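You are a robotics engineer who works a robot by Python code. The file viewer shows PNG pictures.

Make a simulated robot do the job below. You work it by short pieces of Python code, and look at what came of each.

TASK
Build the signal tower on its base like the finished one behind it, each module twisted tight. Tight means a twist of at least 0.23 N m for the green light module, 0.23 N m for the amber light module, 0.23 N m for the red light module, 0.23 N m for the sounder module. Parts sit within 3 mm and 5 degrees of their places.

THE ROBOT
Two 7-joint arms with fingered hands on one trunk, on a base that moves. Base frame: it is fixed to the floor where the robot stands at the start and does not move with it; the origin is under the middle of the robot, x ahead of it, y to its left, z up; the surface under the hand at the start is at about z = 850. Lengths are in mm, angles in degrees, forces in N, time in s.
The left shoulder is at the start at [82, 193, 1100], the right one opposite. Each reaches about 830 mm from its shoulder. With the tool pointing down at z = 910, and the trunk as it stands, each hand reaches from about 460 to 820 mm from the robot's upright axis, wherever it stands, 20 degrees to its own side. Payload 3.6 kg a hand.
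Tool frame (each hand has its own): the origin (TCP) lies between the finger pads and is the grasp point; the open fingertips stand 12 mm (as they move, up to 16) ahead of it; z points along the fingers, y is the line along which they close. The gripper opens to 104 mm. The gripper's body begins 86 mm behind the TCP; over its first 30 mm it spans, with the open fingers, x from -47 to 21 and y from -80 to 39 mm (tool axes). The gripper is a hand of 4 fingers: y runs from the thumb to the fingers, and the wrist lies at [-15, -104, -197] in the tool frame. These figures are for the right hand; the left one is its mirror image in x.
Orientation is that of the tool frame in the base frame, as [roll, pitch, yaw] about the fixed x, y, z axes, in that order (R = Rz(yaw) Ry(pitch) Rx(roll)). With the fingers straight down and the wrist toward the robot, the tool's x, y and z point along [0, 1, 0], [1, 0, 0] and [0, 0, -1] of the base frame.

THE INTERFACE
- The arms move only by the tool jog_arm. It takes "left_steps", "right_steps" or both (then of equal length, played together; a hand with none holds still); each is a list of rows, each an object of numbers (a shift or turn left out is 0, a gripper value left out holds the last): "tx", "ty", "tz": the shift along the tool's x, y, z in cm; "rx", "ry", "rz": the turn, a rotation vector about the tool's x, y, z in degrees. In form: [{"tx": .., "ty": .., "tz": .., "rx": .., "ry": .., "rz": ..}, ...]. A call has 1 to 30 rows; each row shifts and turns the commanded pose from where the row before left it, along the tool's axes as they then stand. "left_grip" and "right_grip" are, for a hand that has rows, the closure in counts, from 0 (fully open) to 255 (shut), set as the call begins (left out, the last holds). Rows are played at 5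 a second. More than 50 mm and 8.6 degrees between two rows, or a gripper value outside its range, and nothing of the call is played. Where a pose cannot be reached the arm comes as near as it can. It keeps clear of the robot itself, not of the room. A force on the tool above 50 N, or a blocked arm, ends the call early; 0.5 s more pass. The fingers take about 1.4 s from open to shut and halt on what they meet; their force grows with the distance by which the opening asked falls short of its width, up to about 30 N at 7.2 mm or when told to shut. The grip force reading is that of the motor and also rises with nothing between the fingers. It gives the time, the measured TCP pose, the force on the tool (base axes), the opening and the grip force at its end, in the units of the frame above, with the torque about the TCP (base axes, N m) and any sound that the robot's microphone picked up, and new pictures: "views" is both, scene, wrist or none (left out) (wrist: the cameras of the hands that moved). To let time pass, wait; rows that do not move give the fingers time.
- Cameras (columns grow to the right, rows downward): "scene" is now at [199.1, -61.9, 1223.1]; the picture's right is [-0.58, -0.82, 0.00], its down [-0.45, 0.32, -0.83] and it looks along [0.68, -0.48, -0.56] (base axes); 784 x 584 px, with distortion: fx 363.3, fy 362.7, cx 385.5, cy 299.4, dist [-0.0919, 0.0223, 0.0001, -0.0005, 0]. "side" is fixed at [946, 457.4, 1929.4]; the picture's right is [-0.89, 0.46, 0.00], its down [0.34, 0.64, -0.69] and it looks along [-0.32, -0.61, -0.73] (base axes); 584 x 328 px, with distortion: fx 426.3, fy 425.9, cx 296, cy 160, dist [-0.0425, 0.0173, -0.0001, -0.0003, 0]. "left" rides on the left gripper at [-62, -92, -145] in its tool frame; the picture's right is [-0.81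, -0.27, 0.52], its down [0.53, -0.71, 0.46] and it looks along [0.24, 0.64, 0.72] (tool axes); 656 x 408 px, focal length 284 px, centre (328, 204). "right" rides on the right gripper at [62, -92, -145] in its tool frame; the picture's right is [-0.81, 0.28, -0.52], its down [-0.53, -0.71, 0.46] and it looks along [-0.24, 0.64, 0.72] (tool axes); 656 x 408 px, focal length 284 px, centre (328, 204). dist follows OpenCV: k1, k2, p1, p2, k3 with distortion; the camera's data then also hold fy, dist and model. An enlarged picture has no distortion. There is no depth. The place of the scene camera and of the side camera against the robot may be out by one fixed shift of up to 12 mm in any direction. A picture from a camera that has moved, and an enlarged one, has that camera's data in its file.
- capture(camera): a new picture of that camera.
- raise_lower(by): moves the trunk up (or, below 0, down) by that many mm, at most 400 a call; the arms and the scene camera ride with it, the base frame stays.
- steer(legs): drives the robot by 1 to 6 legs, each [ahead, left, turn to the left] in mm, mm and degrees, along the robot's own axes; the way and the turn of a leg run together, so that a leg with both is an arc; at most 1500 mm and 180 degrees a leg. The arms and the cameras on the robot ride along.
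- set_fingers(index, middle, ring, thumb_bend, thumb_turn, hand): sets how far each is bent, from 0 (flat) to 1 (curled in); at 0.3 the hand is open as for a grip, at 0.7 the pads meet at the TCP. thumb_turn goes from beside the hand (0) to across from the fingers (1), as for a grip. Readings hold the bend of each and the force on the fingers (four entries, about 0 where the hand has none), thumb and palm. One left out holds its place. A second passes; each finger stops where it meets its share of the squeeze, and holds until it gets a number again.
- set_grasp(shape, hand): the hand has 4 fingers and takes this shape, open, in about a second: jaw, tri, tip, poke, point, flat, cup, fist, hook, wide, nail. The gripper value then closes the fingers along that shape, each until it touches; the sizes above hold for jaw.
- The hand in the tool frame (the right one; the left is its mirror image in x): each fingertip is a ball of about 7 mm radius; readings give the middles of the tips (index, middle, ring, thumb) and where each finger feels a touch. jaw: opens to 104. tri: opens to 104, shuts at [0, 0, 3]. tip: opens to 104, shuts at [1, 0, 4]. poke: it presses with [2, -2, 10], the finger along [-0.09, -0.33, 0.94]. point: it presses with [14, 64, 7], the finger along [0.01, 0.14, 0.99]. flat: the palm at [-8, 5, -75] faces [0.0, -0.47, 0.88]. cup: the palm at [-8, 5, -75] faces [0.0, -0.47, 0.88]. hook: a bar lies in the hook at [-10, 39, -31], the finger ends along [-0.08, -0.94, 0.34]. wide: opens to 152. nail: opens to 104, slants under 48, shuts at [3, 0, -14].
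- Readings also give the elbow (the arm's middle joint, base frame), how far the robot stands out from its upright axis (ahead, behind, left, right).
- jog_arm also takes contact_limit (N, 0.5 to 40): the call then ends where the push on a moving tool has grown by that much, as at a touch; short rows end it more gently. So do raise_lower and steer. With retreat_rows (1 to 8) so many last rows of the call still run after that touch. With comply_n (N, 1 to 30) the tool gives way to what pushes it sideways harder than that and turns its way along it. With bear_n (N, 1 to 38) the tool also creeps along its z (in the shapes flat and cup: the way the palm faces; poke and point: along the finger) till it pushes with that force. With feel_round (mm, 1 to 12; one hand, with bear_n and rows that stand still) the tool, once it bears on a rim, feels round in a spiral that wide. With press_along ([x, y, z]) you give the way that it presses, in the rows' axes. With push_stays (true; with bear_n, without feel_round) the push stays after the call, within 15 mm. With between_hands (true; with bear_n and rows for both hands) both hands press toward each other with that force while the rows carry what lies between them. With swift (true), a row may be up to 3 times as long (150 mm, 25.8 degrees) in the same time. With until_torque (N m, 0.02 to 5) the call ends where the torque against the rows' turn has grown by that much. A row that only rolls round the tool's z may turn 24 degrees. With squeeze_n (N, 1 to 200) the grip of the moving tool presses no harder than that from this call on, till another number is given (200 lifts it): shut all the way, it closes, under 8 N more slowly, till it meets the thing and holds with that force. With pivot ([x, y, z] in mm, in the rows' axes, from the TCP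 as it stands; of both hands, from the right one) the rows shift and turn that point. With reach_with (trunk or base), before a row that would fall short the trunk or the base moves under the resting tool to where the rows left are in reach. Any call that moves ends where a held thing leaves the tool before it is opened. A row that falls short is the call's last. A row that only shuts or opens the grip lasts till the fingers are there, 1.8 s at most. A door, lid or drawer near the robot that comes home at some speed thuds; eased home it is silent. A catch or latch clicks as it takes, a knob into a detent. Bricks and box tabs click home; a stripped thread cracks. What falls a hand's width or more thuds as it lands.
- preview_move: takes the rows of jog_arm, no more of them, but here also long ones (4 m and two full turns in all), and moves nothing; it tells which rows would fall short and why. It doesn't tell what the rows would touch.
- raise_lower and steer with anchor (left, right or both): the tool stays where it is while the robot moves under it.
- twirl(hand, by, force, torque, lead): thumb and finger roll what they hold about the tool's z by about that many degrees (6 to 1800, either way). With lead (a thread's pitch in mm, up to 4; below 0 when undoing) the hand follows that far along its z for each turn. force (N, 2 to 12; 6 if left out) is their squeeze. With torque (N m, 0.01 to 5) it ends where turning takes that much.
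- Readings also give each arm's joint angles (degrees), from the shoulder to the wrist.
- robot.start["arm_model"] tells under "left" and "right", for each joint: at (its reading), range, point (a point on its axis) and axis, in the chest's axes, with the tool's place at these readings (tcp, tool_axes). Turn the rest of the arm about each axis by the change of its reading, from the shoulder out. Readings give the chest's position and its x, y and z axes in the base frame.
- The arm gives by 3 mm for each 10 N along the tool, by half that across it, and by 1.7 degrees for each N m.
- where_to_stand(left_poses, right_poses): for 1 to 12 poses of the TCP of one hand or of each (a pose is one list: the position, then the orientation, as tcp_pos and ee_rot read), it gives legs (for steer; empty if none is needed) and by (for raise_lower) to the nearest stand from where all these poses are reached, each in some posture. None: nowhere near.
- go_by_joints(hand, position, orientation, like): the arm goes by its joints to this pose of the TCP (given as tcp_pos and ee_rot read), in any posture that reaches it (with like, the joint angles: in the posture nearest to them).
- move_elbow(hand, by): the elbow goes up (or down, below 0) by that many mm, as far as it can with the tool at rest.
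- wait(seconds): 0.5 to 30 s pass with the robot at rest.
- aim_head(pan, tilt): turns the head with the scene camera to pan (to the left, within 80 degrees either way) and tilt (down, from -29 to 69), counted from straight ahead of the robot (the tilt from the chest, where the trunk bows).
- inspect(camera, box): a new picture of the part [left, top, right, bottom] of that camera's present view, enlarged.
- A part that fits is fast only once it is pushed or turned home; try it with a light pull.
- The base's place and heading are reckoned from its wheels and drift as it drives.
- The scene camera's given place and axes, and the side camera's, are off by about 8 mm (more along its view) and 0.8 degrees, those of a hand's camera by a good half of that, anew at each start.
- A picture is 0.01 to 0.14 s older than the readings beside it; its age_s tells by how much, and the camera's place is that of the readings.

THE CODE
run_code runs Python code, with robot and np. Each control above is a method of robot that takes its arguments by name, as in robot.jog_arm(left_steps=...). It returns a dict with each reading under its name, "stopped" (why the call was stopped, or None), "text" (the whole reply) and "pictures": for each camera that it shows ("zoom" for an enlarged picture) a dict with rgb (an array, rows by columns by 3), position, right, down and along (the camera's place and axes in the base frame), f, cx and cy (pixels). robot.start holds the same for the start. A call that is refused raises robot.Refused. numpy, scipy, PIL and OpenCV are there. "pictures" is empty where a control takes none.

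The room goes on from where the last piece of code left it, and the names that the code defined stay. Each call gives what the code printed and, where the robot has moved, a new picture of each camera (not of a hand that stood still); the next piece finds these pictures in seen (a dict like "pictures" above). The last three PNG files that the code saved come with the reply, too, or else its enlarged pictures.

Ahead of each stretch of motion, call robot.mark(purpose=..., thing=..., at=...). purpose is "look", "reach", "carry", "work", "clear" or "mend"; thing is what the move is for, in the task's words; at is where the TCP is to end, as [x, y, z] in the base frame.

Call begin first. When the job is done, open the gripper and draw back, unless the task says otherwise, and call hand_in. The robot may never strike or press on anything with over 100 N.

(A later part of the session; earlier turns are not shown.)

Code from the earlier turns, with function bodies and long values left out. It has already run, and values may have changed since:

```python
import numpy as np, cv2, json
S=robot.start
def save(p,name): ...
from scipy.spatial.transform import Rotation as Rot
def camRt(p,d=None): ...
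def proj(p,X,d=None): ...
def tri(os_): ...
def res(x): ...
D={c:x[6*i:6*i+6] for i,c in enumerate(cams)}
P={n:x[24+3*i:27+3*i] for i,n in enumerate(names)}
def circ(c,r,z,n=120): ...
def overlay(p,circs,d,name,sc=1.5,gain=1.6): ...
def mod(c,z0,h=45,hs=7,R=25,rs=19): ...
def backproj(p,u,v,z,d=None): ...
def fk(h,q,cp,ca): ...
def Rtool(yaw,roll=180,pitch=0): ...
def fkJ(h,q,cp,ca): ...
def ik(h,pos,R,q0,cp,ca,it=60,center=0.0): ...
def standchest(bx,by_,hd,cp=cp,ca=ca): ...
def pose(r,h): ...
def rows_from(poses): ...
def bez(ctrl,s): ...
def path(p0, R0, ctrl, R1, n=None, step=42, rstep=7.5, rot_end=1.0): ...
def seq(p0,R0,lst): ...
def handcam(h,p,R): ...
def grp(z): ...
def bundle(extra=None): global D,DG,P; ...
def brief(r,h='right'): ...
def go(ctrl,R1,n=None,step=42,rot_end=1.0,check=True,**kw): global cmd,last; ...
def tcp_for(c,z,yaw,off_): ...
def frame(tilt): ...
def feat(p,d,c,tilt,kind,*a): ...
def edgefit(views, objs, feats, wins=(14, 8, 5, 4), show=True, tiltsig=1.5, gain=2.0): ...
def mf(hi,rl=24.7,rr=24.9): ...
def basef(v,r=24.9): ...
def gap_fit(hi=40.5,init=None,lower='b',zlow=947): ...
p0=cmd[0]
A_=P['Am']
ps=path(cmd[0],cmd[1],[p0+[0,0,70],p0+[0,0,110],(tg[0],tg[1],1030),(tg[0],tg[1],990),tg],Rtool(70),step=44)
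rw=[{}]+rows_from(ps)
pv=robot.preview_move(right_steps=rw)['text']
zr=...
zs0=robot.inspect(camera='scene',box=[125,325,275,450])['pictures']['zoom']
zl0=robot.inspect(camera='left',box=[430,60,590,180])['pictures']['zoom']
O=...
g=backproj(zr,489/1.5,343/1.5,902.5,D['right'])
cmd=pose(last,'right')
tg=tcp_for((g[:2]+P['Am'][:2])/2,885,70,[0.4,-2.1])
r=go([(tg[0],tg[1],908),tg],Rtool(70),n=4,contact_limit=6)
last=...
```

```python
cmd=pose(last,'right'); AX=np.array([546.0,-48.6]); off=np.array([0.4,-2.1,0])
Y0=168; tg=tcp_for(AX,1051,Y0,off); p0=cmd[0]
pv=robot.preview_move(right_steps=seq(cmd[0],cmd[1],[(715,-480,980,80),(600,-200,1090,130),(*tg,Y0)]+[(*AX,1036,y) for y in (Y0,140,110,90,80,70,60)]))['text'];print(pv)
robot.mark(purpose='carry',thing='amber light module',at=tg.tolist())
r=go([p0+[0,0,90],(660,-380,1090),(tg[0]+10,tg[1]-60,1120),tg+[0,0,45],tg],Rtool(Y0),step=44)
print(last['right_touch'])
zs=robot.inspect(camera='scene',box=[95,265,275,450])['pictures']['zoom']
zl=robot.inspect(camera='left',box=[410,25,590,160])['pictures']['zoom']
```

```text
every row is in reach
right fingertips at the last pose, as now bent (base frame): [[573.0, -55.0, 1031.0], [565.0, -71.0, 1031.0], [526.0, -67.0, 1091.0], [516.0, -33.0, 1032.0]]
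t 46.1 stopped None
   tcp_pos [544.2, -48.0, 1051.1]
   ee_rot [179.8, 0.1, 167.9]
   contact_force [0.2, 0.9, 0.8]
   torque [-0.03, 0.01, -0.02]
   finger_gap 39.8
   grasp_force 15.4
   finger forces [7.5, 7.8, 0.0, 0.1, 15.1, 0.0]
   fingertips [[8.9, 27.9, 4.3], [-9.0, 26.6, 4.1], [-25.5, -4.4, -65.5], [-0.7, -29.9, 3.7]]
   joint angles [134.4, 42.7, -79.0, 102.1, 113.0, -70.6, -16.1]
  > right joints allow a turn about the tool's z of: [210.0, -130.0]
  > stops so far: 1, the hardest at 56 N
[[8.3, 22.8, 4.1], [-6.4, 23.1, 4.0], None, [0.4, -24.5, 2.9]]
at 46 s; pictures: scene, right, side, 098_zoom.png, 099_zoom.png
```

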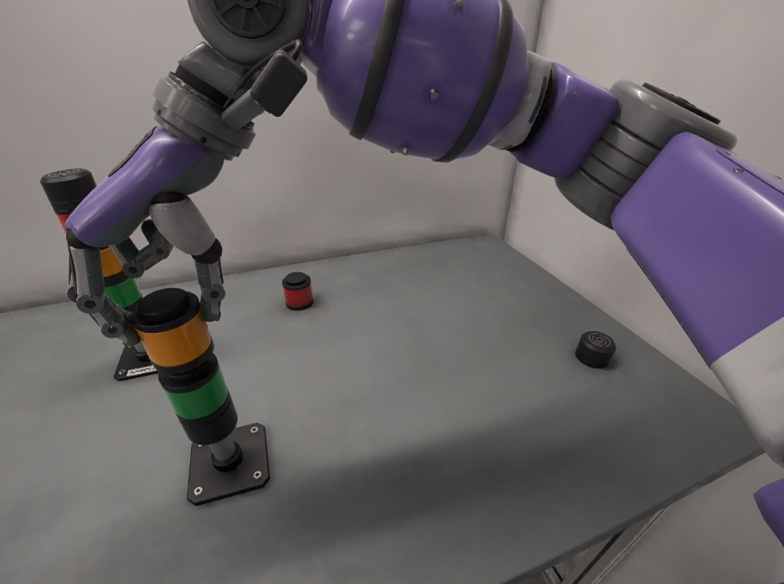

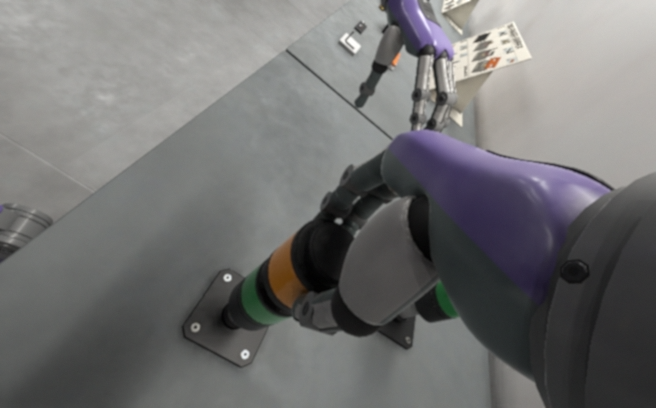

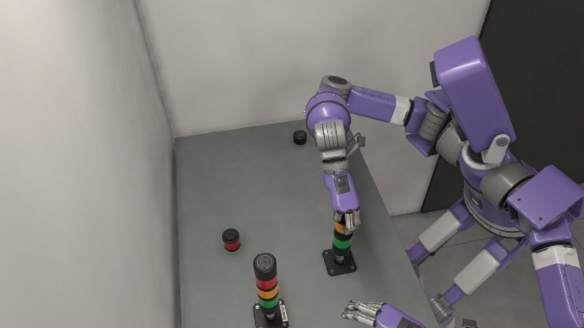

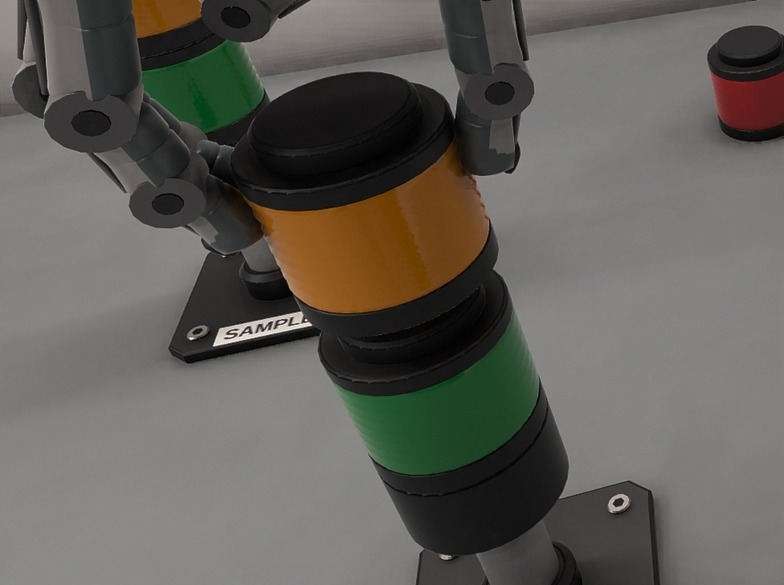

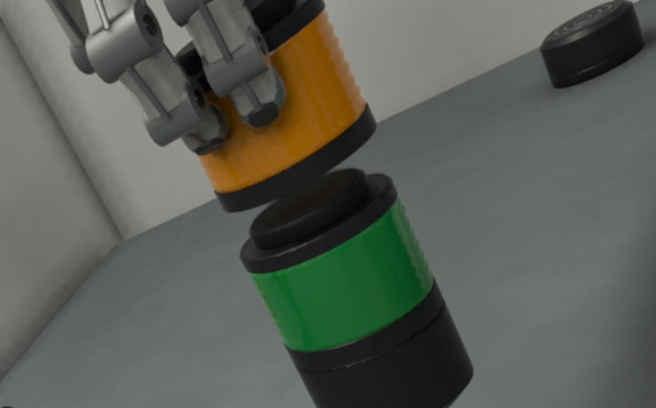

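```python
def fixedf(v,o,hi=40.5,rl=24.7,rr=24.9): return [(v,o,'arc',rl,7,-80,80),(v,o,'arc',rl,hi,-80,80),(v,o,'sil',rr,1,6,1),(v,o,'sil',rr,1,6,-1),(v,o,'sil',rr,hi+1,hi+4.5,1),(v,o,'sil',rr,hi+1,hi+4.5,-1)]
def heldf(hi=40.5,rl=24.7,rr=24.9): return [
 (0,'m','arc',rl,7,-80,80),(0,'m','arc',rl,hi,-70,70),(0,'m','sil',rr,1,6,1),(0,'m','sil',rr,1,6,-1),
 (1,'m','arc',rl,7,-80,80),(1,'m','arc',rl,hi,25,80),(1,'m','sil',rr,0,6,1),(1,'m','sil',rr,0,6,-1),(1,'m','sil',rr,0.5,5.5,1),(1,'m','sil',rr,0.5,5.5,-1),(1,'m','sil',rl,10,38,1)]
TC=np.array([543.0,-46.6])
O=edgefit([(zs,D['scene']+[0,0,0,-.08,.07,0]),(zl,D['left']+[0,0,0,-.37,.06,0])],{'g':dict(c=[*TC,950]),'m':dict(c=[541.5,-46.5,1015],free=1)},fixedf(0,'g')+fixedf(1,'g')+heldf(),wins=(14,10,6,4,3))
print(O['m'])
```

```text
median res px 0.29 aim [0.01 0.   0.   0.  ]
(array([ 541.2449224 ,  -48.23541835, 1014.81012219]), array([ 0.33886216, -0.02124701]))
at 46 s; pictures: o1.png, o2.png
```

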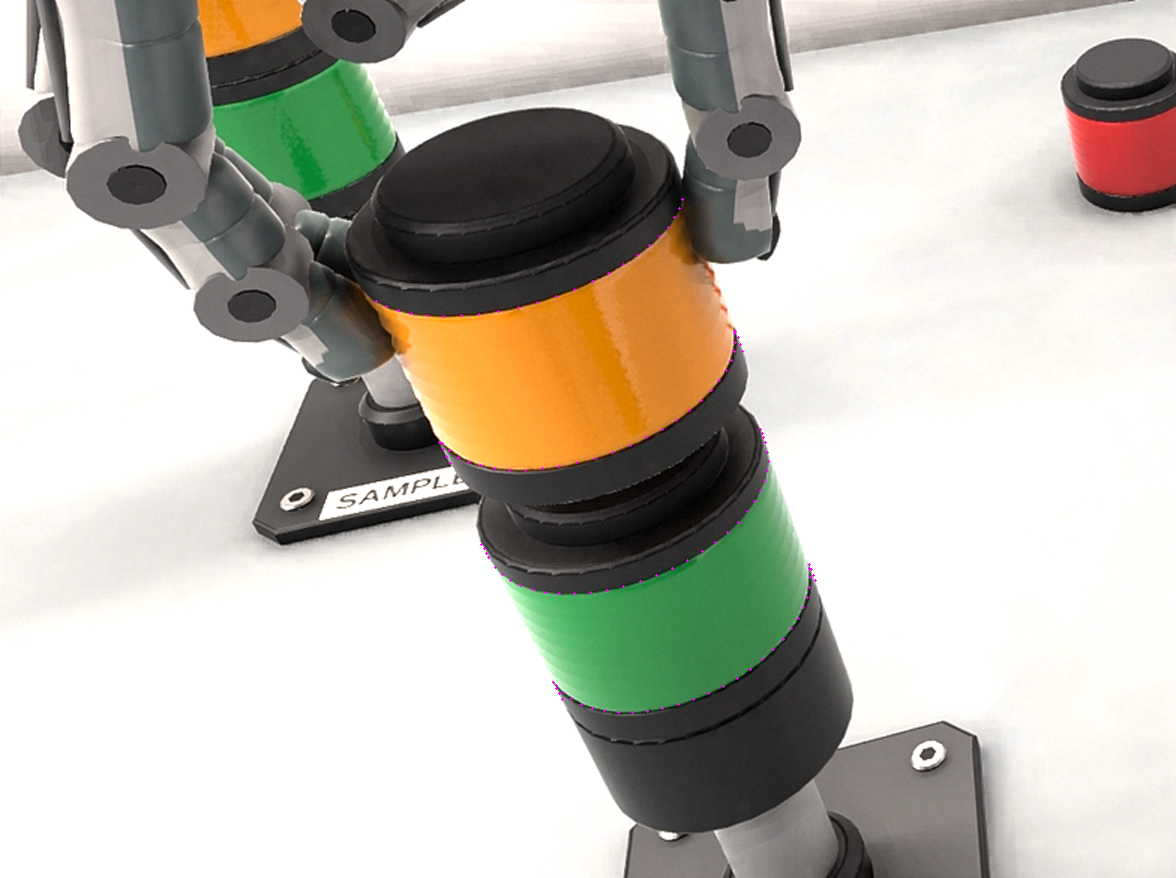

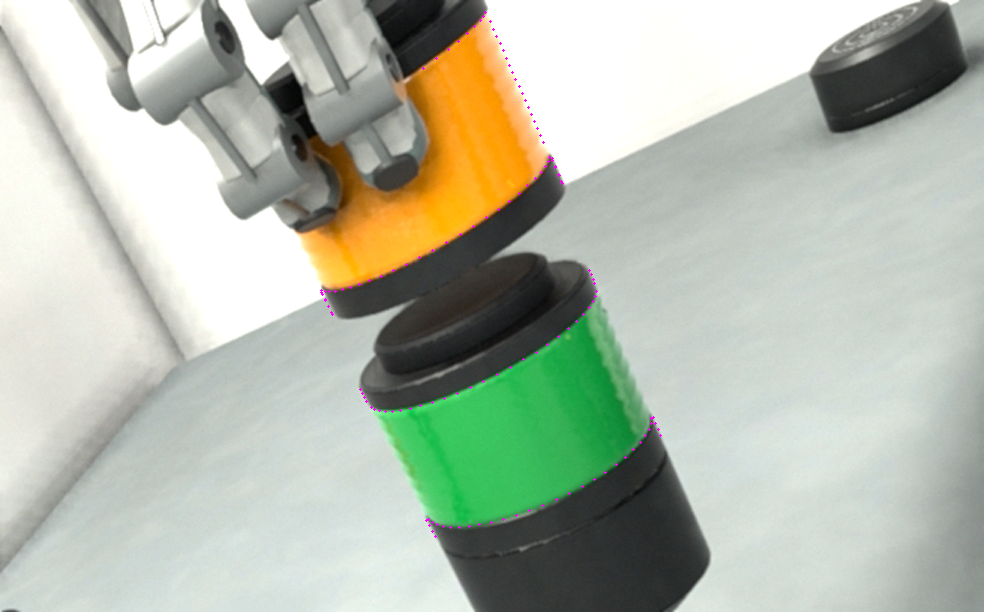

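```python
def lower(d,zs_):
    global last
    p0,R0=cmd; d=np.array([d[0],d[1],0.])
    ps=[cmd,(p0+d*0.75+[0,0,-4],R0),(p0+d+[0,0,-8],R0)]+[(p0+d+[0,0,-z],R0) for z in zs_]
    last=robot.jog_arm(right_steps=rows_from(ps),contact_limit=5); brief(last); print(last['right_touch'])
robot.mark(purpose='carry',thing='amber light module',at=[546,-46.4,1035])
lower(TC-O['m'][0][:2],(11,13.5,15.5,17.5,19.5,21.5))
zs=robot.inspect(camera='scene',box=[95,265,275,450])['pictures']['zoom']
zl=robot.inspect(camera='left',box=[410,25,590,160])['pictures']['zoom']
DS=D['scene']+[0,0,0,-.08,.07,0];DL=D['left']+[0,0,0,-.37,.06,0]
O=edgefit([(zs,DS),(zl,DL)],{'g':dict(c=[*TC,950]),'m':dict(c=[*TC,999],free=1)},fixedf(0,'g')+fixedf(1,'g')+heldf(),wins=(10,6,4,3))
print(O['m'])
```

```text
t 48.4 stopped stopped in row 8 (right hand): the force on the tool changed by as much as was asked; the commanded pose now lies on the row's line, as far along as the tool got
   tcp_pos [546.1, -46.1, 1034.5]
   ee_rot [179.8, 0.2, 167.8]
   contact_force [-0.1, -1.7, 0.7]
   torque [-0.03, 0.01, -0.05]
   finger_gap 38.8
   grasp_force 21.9
   finger forces [11.0, 10.5, 0.0, 0.2, 21.3, 0.0]
   fingertips [[8.9, 26.8, 3.7], [-9.0, 26.6, 4.1], [-25.5, -4.4, -65.5], [-0.7, -29.9, 3.7]]
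   joint angles [132.5, 42.8, -79.5, 103.1, 111.2, -69.1, -16.0]
  > right joints allow a turn about the tool's z of: [210.0, -140.0]
  > stops so far: 1, the hardest at 56 N
  > stopped in row 8 (right hand): the force on the tool changed by as much as was asked; the commanded pose now lies on the row's line, as far along as the tool got
[[7.9, 23.9, 3.4], [-7.3, 23.2, 5.1], None, [-0.4, -25.9, 3.7]]
median res px 0.3 aim [ 0.01 -0.01  0.02  0.01]
(array([543.23305741, -46.83616482, 998.7031607 ]), array([0.26804566, 0.13999573]))
at 48 s; pictures: scene, right, side, o1.png, o2.png
```

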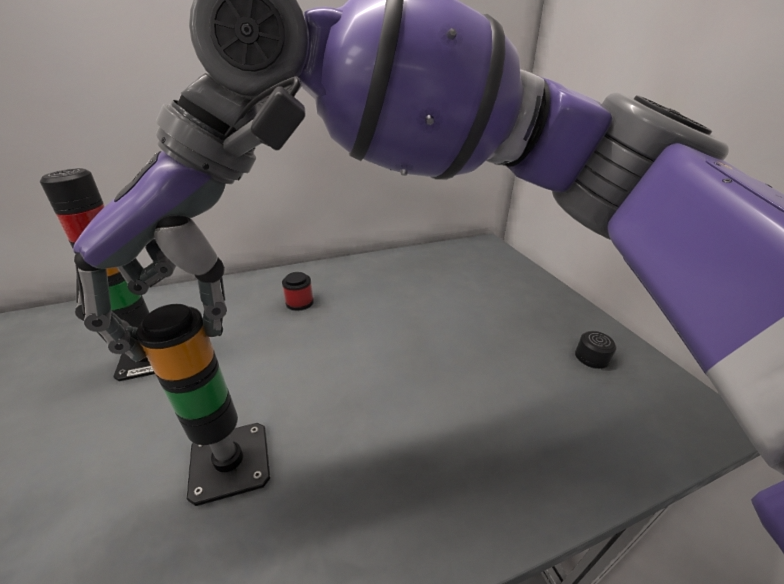

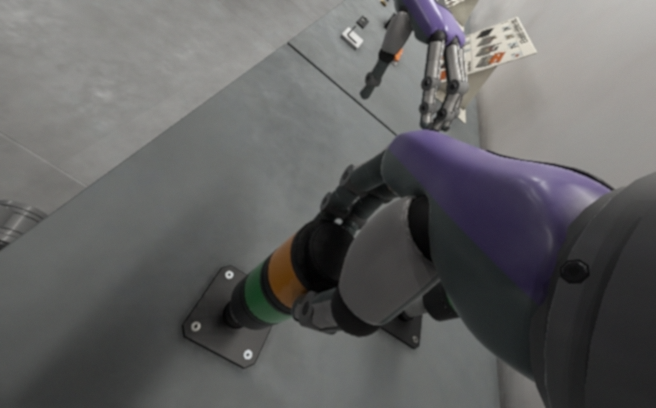

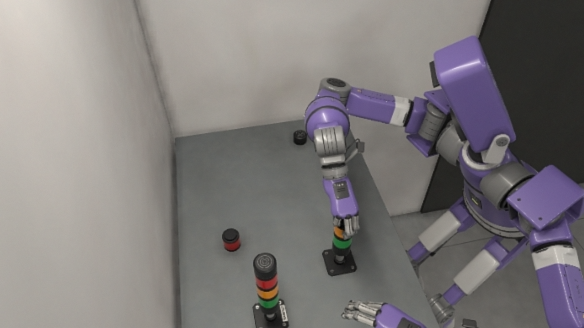

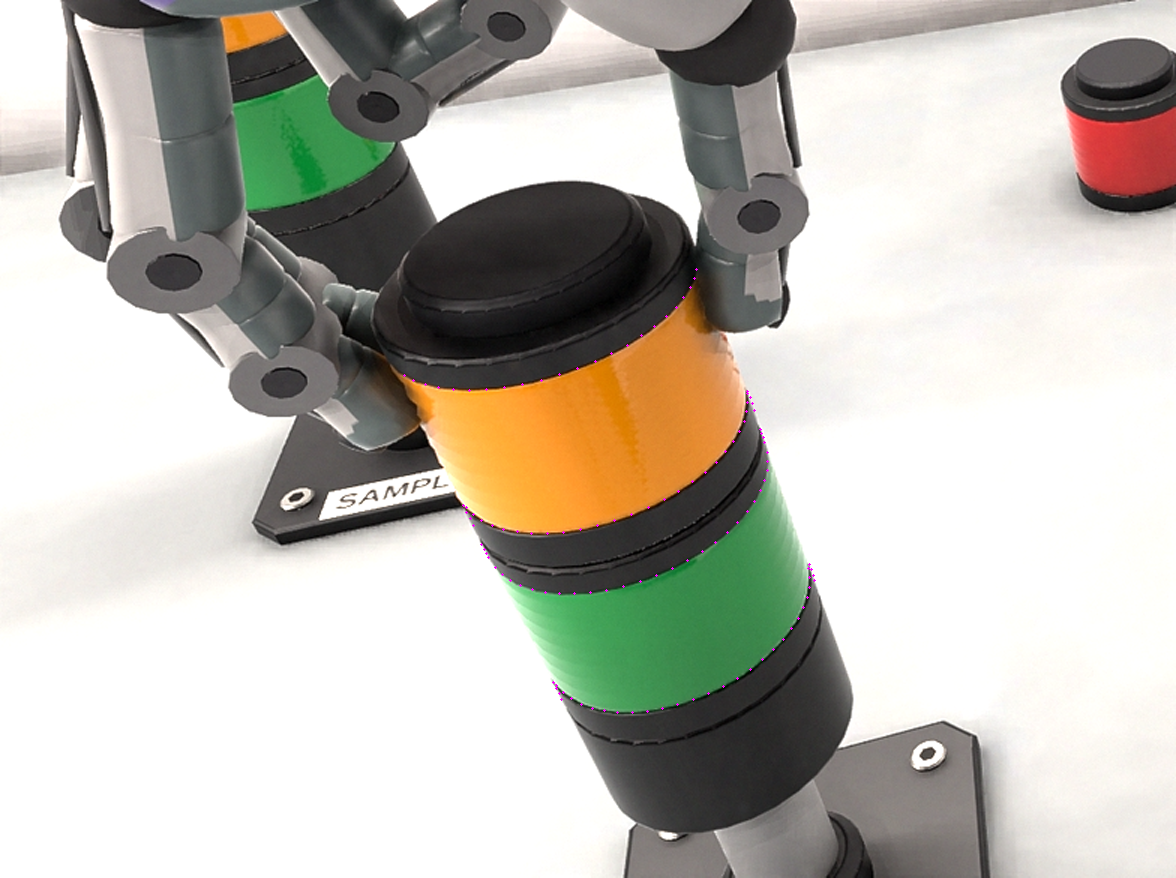

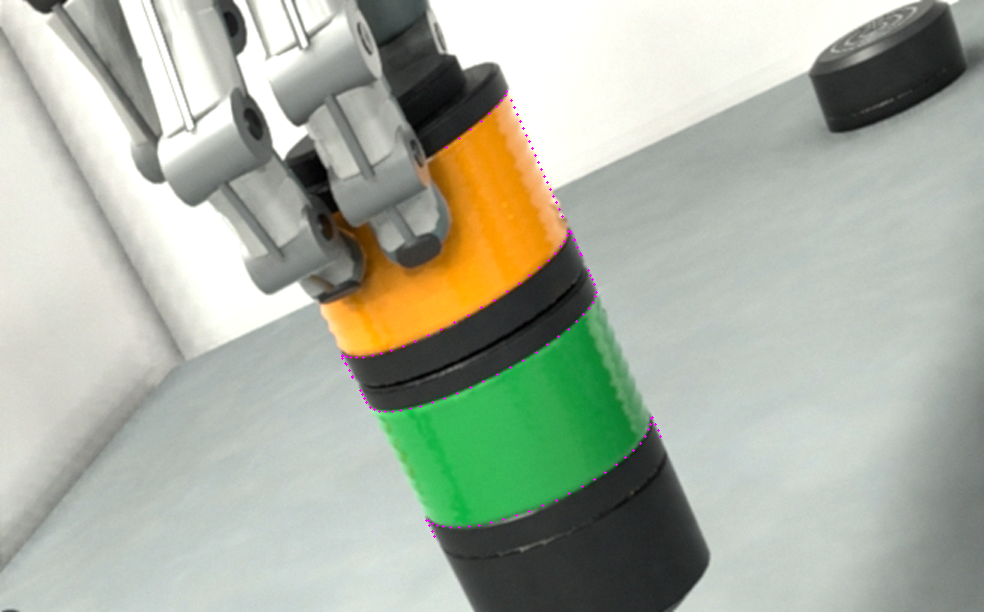

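```python
tw=[dict(rz=6.)]*10+[dict(rz=4.)]*3+[dict(rz=2.)]*17
print(robot.preview_move(right_steps=tw)['text'])
robot.mark(purpose='work',thing='amber light module',at=[546,-47,1033])
last=robot.jog_arm(right_steps=tw,pivot=[0.4,-0.9,0],bear_n=5,until_torque=0.37); brief(last); print(last['right_touch'])
zl=robot.inspect(camera='left',box=[410,25,590,160])['pictures']['zoom']
```

```text
every row is in reach
right fingertips at the last pose, as now bent (base frame): [[575.0, -50.0, 1030.0], [566.0, -66.0, 1030.0], [532.0, -66.0, 1100.0], [520.0, -31.0, 1031.0]]
t 54.8 stopped stopped in row 26 (right hand): the torque grew by the amount asked; the commanded pose is now the measured one
   tcp_pos [547.7, -46.3, 1033.0]
   ee_rot [179.8, -0.2, 74.5]
   contact_force [-0.5, -0.6, -0.5]
   torque [0.0, 0.05, 0.34]
   finger_gap 38.4
   grasp_force 21.4
   finger forces [12.0, 10.6, 0.0, 0.0, 21.2, 0.1]
   fingertips [[7.9, 27.4, 3.7], [-9.0, 26.6, 4.1], [-25.5, -4.4, -65.5], [-1.1, -30.6, 2.0]]
   joint angles [145.6, 29.3, -90.1, 117.5, 76.6, -98.7, 100.8]
  > right joints allow a turn about the tool's z of: [120.0, -230.0]
  > stops so far: 1, the hardest at 56 N
  > stopped in row 26 (right hand): the torque grew by the amount asked; the commanded pose is now the measured one
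[[7.5, 22.4, 3.4], [-7.5, 22.0, 4.3], None, [-0.8, -25.8, 2.8]]
at 55 s; pictures: scene, right, side, 107_zoom.png
```

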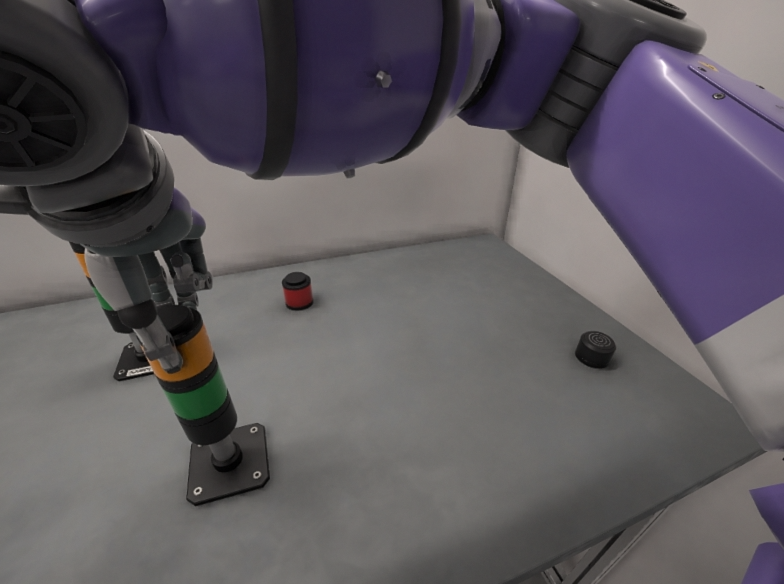

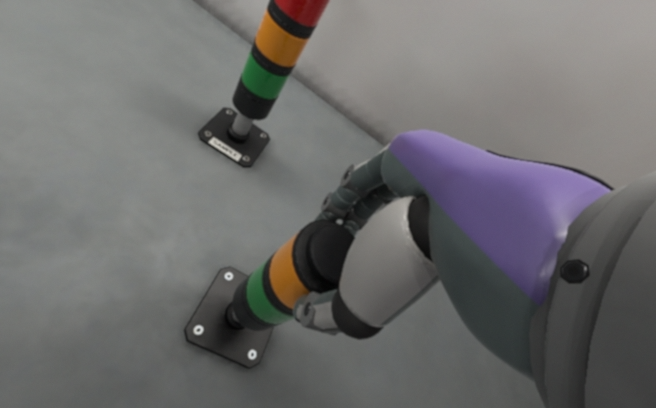

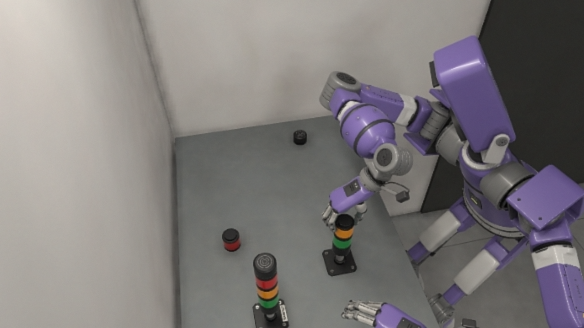

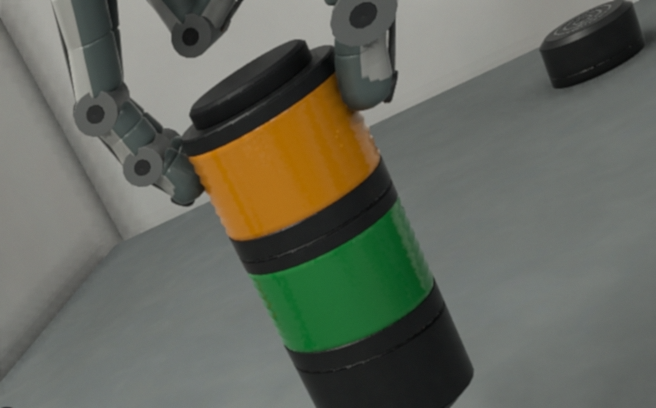

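```python
def leave_to(name_from,name_to,tg,yaw,mid):
    global cmd,last
    cmd=pose(last,'right'); p0=cmd[0]
    ps=path(cmd[0],cmd[1],[p0+[0,0,70],p0+[0,0,100]]+mid+[tg],Rtool(yaw),step=44)
    print(np.round([p for p,_ in ps]).tolist())
    rw=rows_from(ps); pv=robot.preview_move(right_steps=rw)['text'];print(pv)
    if not pv.startswith('every'): return False
    robot.mark(purpose='clear',thing=name_from,at=p0.tolist())
    r=robot.jog_arm(right_steps=[{}],right_grip=50); print(r['right_finger_gap'],r['stopped'])
    if r['right_finger_gap']<70: last=r; return False
    robot.mark(purpose='reach',thing=name_to,at=list(map(float,tg)))
    last=robot.jog_arm(right_steps=rw); cmd=ps[-1]; brief(last); return True
tg=tcp_for(P['R']+[.5,-.3,0],926,88,[0.4,-1.5])
if leave_to('amber light module','red light module',tg,88,[(tg[0]-20,tg[1],1070),(tg[0],tg[1],1000)]):
    zr=robot.inspect(camera='right',box=[200,170,420,330])['pictures']['zoom']
    overlay(zr,mod(P['R'],848.5,48,6),D['right'],'o1.png')
```

```text
[[548.0, -46.0, 1033.0], [548.0, -47.0, 1056.0], [558.0, -55.0, 1081.0], [581.0, -74.0, 1092.0], [608.0, -97.0, 1093.0], [637.0, -122.0, 1087.0], [667.0, -146.0, 1077.0], [697.0, -170.0, 1064.0], [725.0, -192.0, 1048.0], [750.0, -212.0, 1027.0], [772.0, -228.0, 1003.0], [786.0, -238.0, 976.0], [793.0, -241.0, 949.0], [794.0, -242.0, 926.0]]
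every row is in reach
right fingertips at the last pose, as now bent (base frame): [[819.0, -236.0, 921.0], [818.0, -253.0, 921.0], [787.0, -268.0, 991.0], [762.0, -243.0, 922.0]]
82.3 None
t 59.5 stopped None
   tcp_pos [793.7, -244.0, 923.7]
   ee_rot [179.7, -0.2, 87.3]
   contact_force [-0.1, 0.1, 0.1]
   torque [-0.02, -0.02, 0.01]
   finger_gap 82.9
   grasp_force 0.1
   finger forces [0.0, 0.0, 0.0, 0.0, 0.0, 0.0]
   fingertips [[9.1, 49.4, 3.6], [-8.9, 48.2, 3.6], [-25.3, -7.4, -56.7], [0.5, -49.2, 3.7]]
   joint angles [125.8, 35.3, -92.3, 60.1, 73.6, -58.4, 32.8]
  > right joints allow a turn about the tool's z of: [60.0, -40.0]
  > stops so far: 1, the hardest at 56 N
at 59 s; pictures: scene, right, side, o1.png
```

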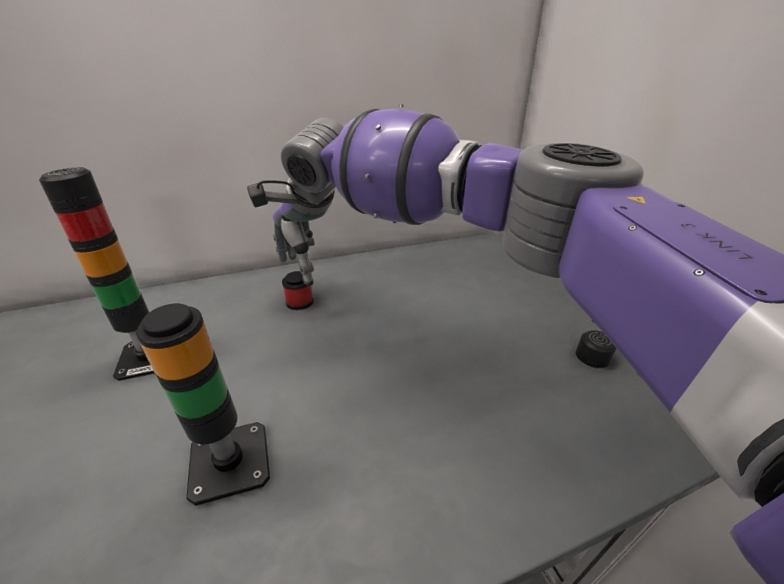

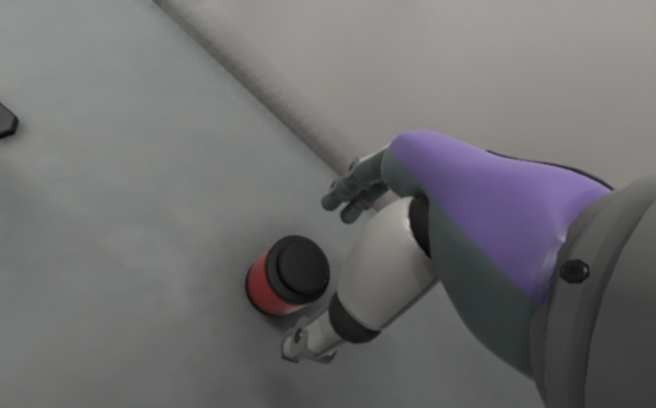

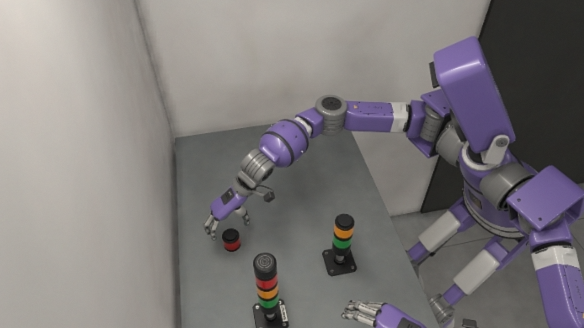

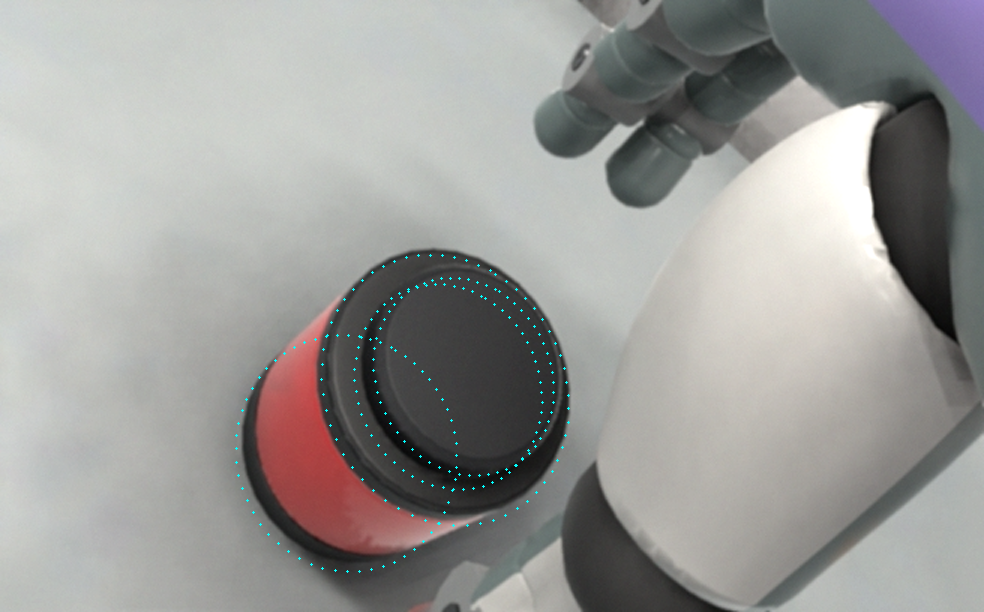

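```python
def tcp_now():
    c=robot.capture(camera='right')['pictures']['right']; c0=S['pictures']['right']; p0,R0=pose(S,'right')
    Rc=np.array([c['right'],c['down'],c['along']]).T; Rc0=np.array([c0['right'],c0['down'],c0['along']]).T
    R=Rot.from_matrix(Rc@Rc0.T@R0).as_matrix(); return c['position']-R@R0.T@(c0['position']-p0),R
pn,Rn=tcp_now(); print(pn,Rot.from_matrix(Rn).as_euler('xyz',degrees=True))
g=backproj(zr,472/1.5,363/1.5,902.5,D['right']);print(g)
pm,Rm=pose(last,'right'); cmd=((pn+pm)/2+[0,0,1.0],Rm)
tg=tcp_for((g[:2]+P['R'][:2])/2,885,88,[0.4,-1.5]);print(tg)
robot.mark(purpose='reach',thing='red light module',at=tg.tolist())
r=go([(tg[0],tg[1],908),tg],Rtool(88),n=4,contact_limit=6)
if r and not r['stopped']:
    last=robot.jog_arm(right_steps=[{},{}],right_grip=255,squeeze_n=22); brief(last); print(last['right_touch'])
```

```text
[ 793.91117412 -244.90089561  923.95929315] [ 1.79893245e+02 -1.01738777e-01  8.73025438e+01]
[ 794.2206145 -241.4194573  902.5      ]
[ 794.68997996 -241.68765052  885.        ]
t 61.5 stopped None
   tcp_pos [792.7, -240.3, 883.9]
   ee_rot [-179.9, 0.2, 88.3]
   contact_force [0.2, 0.5, 0.1]
   torque [-0.01, 0.02, -0.04]
   finger_gap 82.9
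   grasp_force 0.1
   finger forces [0.0, 0.0, 0.0, 0.0, 0.0, 0.1]
   fingertips [[9.1, 49.4, 3.6], [-8.9, 48.2, 3.6], [-25.3, -7.4, -56.7], [0.5, -49.2, 3.7]]
   joint angles [121.8, 34.7, -92.4, 59.7, 71.4, -55.1, 33.3]
  > right joints allow a turn about the tool's z of: [60.0, -40.0]
  > stops so far: 1, the hardest at 56 N
t 64.0 stopped None
   tcp_pos [792.5, -240.4, 883.7]
   ee_rot [-179.9, 0.2, 88.3]
   contact_force [0.2, -0.3, -0.8]
   torque [0.03, -0.01, -0.01]
   finger_gap 40.3
   grasp_force 22.5
   finger forces [11.1, 10.7, 0.0, 0.1, 21.2, 0.0]
   fingertips [[9.2, 28.2, 3.7], [-8.5, 28.2, 4.1], [-25.9, -7.6, -62.5], [1.1, -29.5, 2.1]]
   joint angles [121.7, 34.7, -92.4, 59.8, 71.4, -55.1, 33.3]
  > right joints allow a turn about the tool's z of: [60.0, -40.0]
  > stops so far: 1, the hardest at 56 N
[[7.4, 25.2, 3.9], [-8.4, 24.2, 3.3], None, [0.1, -24.0, 2.9]]
at 64 s; pictures: scene, right, side
```

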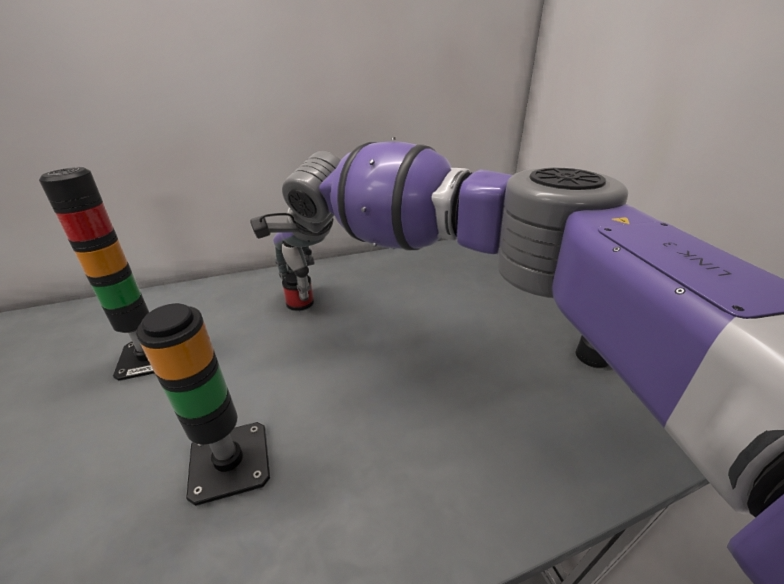

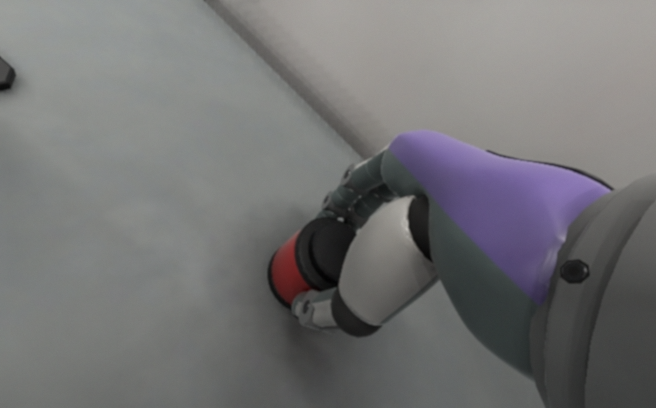

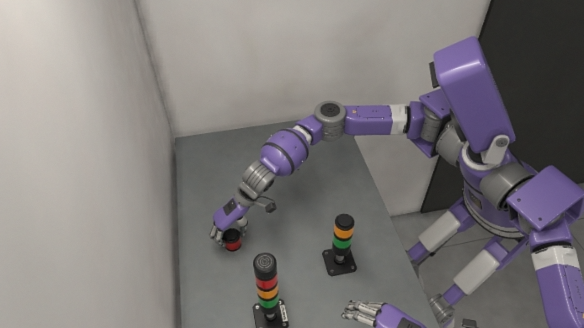

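```python
cmd=pose(last,'right'); AX=np.array([546.2,-47.6]); off=np.array([0.3,0.3,0])
Y0=172; tg=tcp_for(AX,1096,Y0,off); p0=cmd[0]
ctrl=[p0+[0,0,110],(740,-230,1120),(tg[0]+45,tg[1]-50,1165),tg+[0,0,45],tg]
ps=path(cmd[0],cmd[1],ctrl,Rtool(Y0),step=44)
print([(int(np.linalg.norm(p[:2]-AX)),int(p[2])) for p,_ in ps])
pv=robot.preview_move(right_steps=seq(cmd[0],cmd[1],[(770,-230,1000,100),(620,-120,1130,150),(*tg,Y0)]+[(*AX,1080,y) for y in (Y0,140,110,90,80,70,66)]))['text'];print(pv)
if pv.startswith('every') and all(p[2]>=1095 for p,_ in ps if np.linalg.norm(p[:2]-AX)<100):
    robot.mark(purpose='carry',thing='red light module',at=tg.tolist())
    r=go(ctrl,Rtool(Y0),step=44)
    print(last['right_touch'])
    zs=robot.inspect(camera='scene',box=[80,210,260,400])['pictures']['zoom']
    zl=robot.inspect(camera='left',box=[400,0,560,110])['pictures']['zoom']
```

```text
[(312, 883), (311, 906), (308, 934), (300, 965), (286, 997), (265, 1029), (239, 1058), (207, 1084), (173, 1104), (136, 1119), (99, 1129), (64, 1133), (32, 1129), (8, 1116), (0, 1096)]
every row is in reach
right fingertips at the last pose, as now bent (base frame): [[576.0, -51.0, 1079.0], [569.0, -68.0, 1079.0], [530.0, -68.0, 1146.0], [521.0, -35.0, 1080.0]]
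t 67.3 stopped None
   tcp_pos [546.4, -49.6, 1099.1]
   ee_rot [179.8, -0.1, 171.7]
   contact_force [0.0, -0.2, -0.1]
   torque [-0.03, 0.01, -0.04]
   finger_gap 40.0
   grasp_force 22.0
   finger forces [10.6, 10.9, 0.0, 0.0, 21.2, 0.0]
   fingertips [[9.2, 28.2, 3.7], [-8.5, 28.2, 4.1], [-25.3, -5.3, -65.8], [-0.9, -28.8, 3.1]]
   joint angles [134.0, 38.3, -69.7, 94.6, 115.1, -81.0, -19.0]
  > right joints allow a turn about the tool's z of: [190.0, -80.0]
  > stops so far: 1, the hardest at 56 N
[[6.6, 24.0, 4.2], [-8.2, 23.5, 3.9], None, [-0.6, -24.3, 3.2]]
at 67 s; pictures: scene, right, side, 122_zoom.png, 123_zoom.png
```

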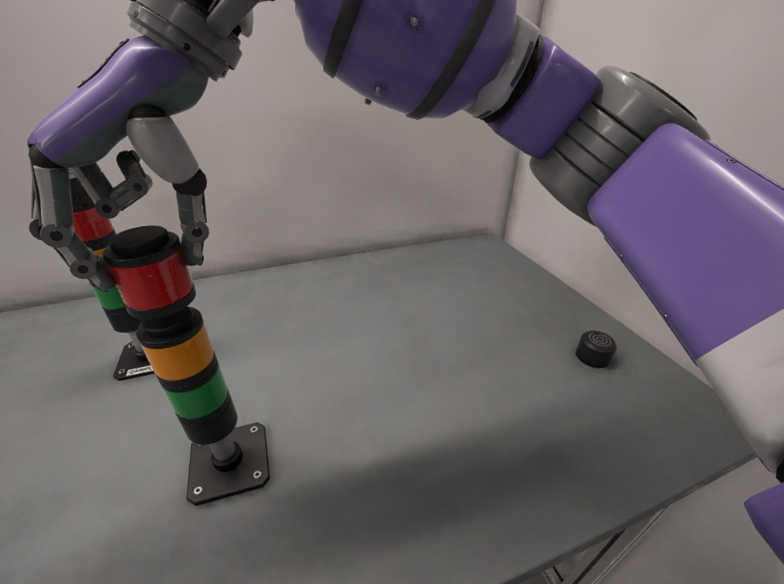

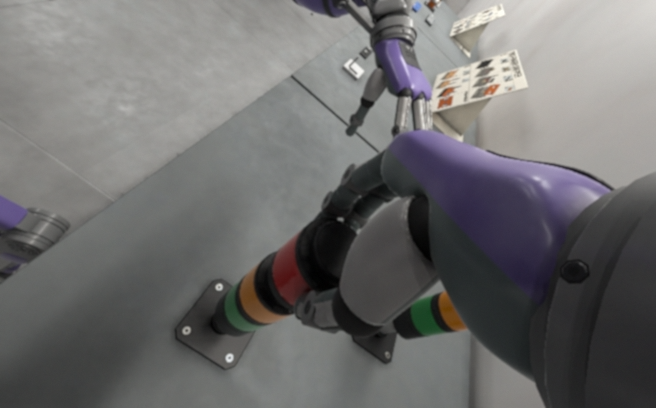

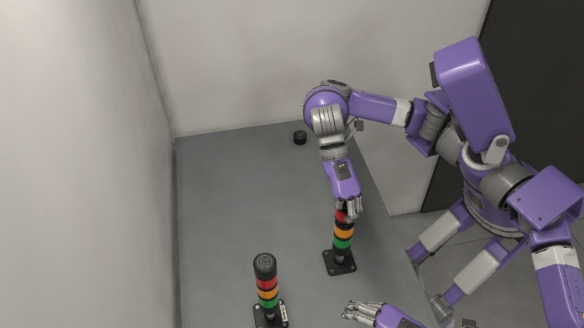

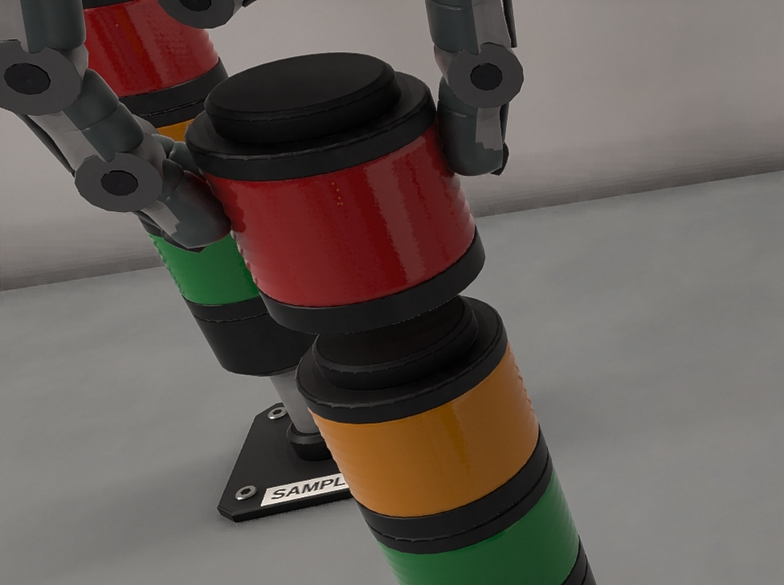

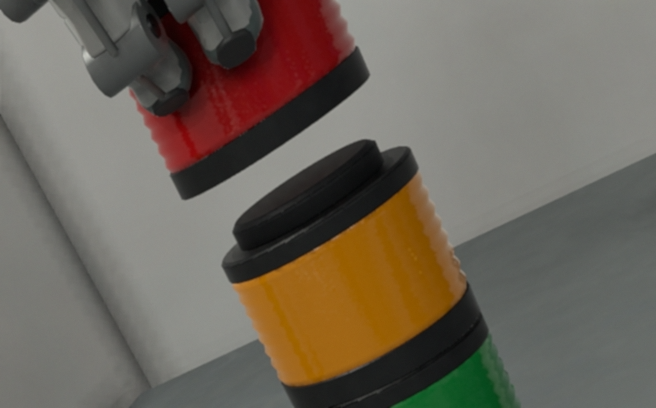

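```python
def heldf2(hi=40.5,rl=24.7,rr=24.9): return [
 (0,'m','arc',rl,7,-75,80),(0,'m','arc',rl,hi,-70,70),(0,'m','sil',rr,1,6,1),(0,'m','sil',rr,hi+1,hi+4,1),
 (1,'m','arc',rl,7,-80,80),(1,'m','sil',rr,0,6,1),(1,'m','sil',rr,0,6,-1),(1,'m','sil',rr,0.5,5.5,1),(1,'m','sil',rr,0.5,5.5,-1),(1,'m','sil',rl,9,20,1),(1,'m','sil',rl,9,20,-1)]
O=edgefit([(zs,DS),(zl,DL)],{'g':dict(c=[*TC,997.8]),'m':dict(c=[543,-47,1066],free=1)},fixedf(0,'g')+fixedf(1,'g')+heldf2(),wins=(14,10,6,4,3))
print(O['m'])
```

```text
median res px 0.49 aim [0.08 0.   0.06 0.02]
(array([ 544.72442263,  -48.59188766, 1065.66689041]), array([-0.03472258, -0.28427536]))
at 67 s; pictures: o1.png, o2.png
```

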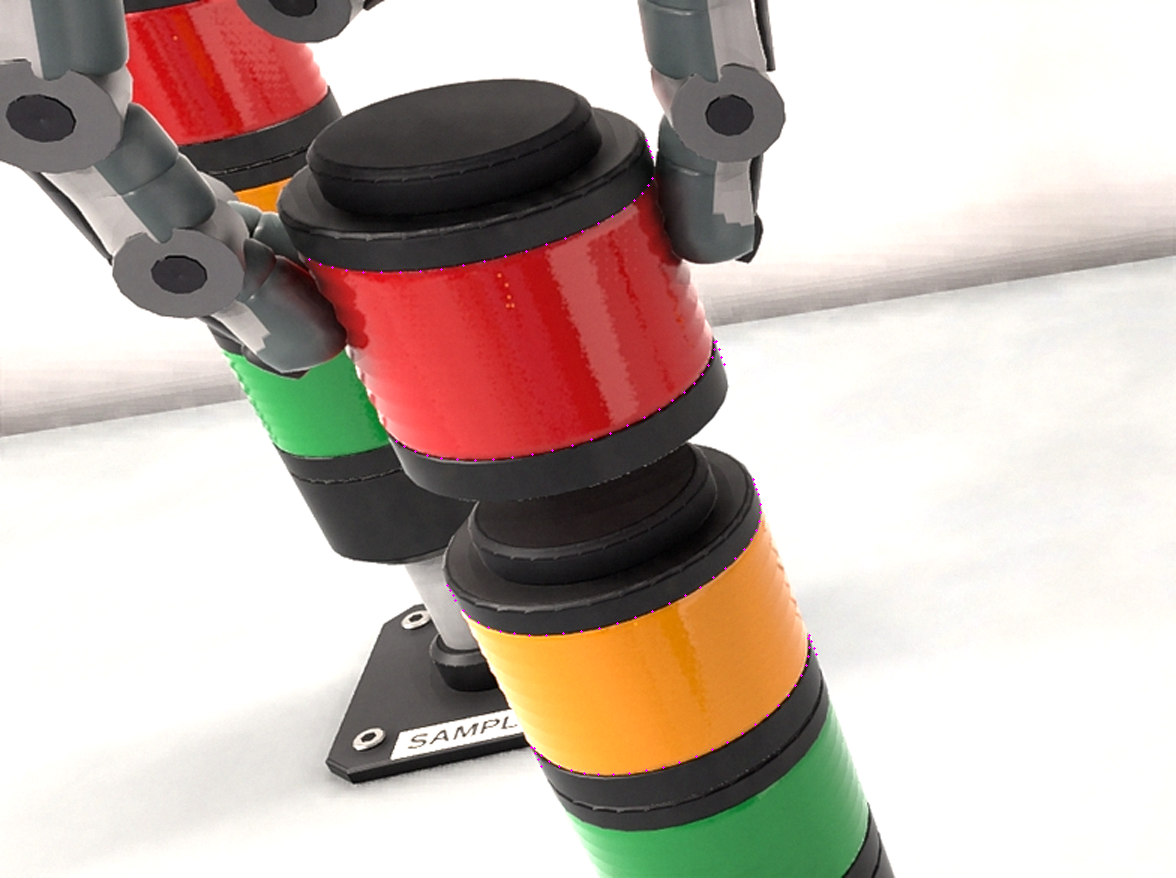

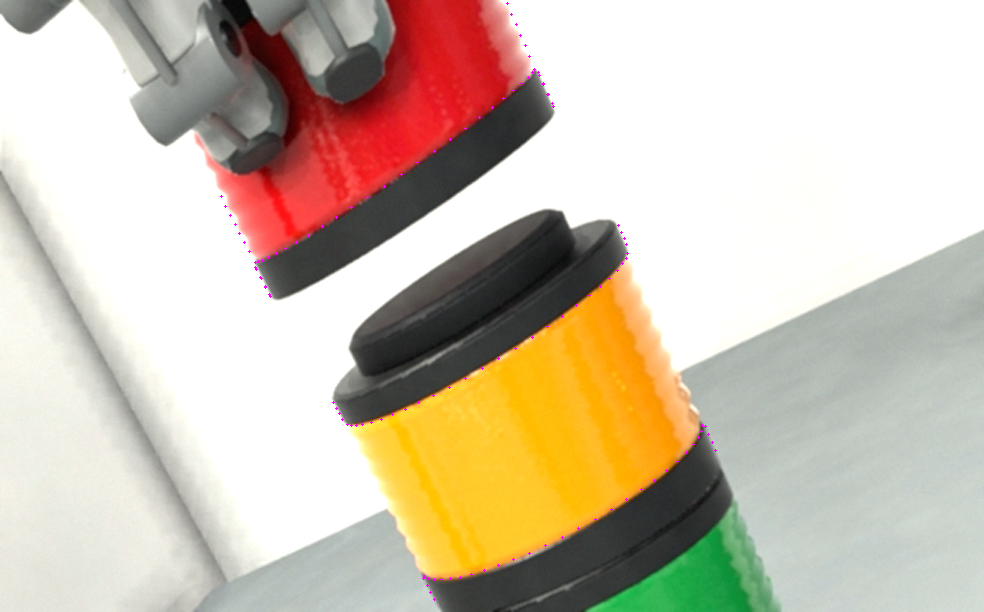

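```python
robot.mark(purpose='carry',thing='red light module',at=[544.7,-47.6,1080])
lower(TC-O['m'][0][:2],(12,15,17,19,21,23,25))
zs=robot.inspect(camera='scene',box=[80,210,260,400])['pictures']['zoom']
zl=robot.inspect(camera='left',box=[400,0,560,110])['pictures']['zoom']
O=edgefit([(zs,DS),(zl,DL)],{'g':dict(c=[*TC,997.8]),'m':dict(c=[*TC,1046.6],free=1)},fixedf(0,'g')+fixedf(1,'g')+heldf2(),wins=(10,6,4,3))
print(O['m'])
```

```text
t 69.6 stopped stopped in row 9 (right hand): the force on the tool changed by as much as was asked; the commanded pose now lies on the row's line, as far along as the tool got
   tcp_pos [545.1, -46.4, 1079.3]
   ee_rot [179.9, -0.2, 171.6]
   contact_force [0.7, 0.5, 1.9]
   torque [-0.06, 0.01, 0.03]
   finger_gap 40.2
   grasp_force 22.0
   finger forces [11.2, 11.1, 0.0, 0.0, 21.5, 0.0]
   fingertips [[9.2, 28.2, 3.7], [-8.5, 28.2, 4.1], [-25.3, -5.3, -65.8], [0.1, -29.2, 2.9]]
   joint angles [131.4, 39.4, -70.8, 97.3, 113.5, -78.4, -18.8]
  > right joints allow a turn about the tool's z of: [220.0, -90.0]
  > stops so far: 1, the hardest at 56 N
  > stopped in row 9 (right hand): the force on the tool changed by as much as was asked; the commanded pose now lies on the row's line, as far along as the tool got
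[[7.5, 24.3, 3.7], [-7.9, 24.3, 4.1], None, [-0.6, -23.7, 2.7]]
median res px 0.49 aim [0.06 0.01 0.05 0.02]
(array([ 543.19617416,  -46.86424553, 1046.5703518 ]), array([0.14774331, 0.11291855]))
at 70 s; pictures: scene, right, side, o1.png, o2.png
```

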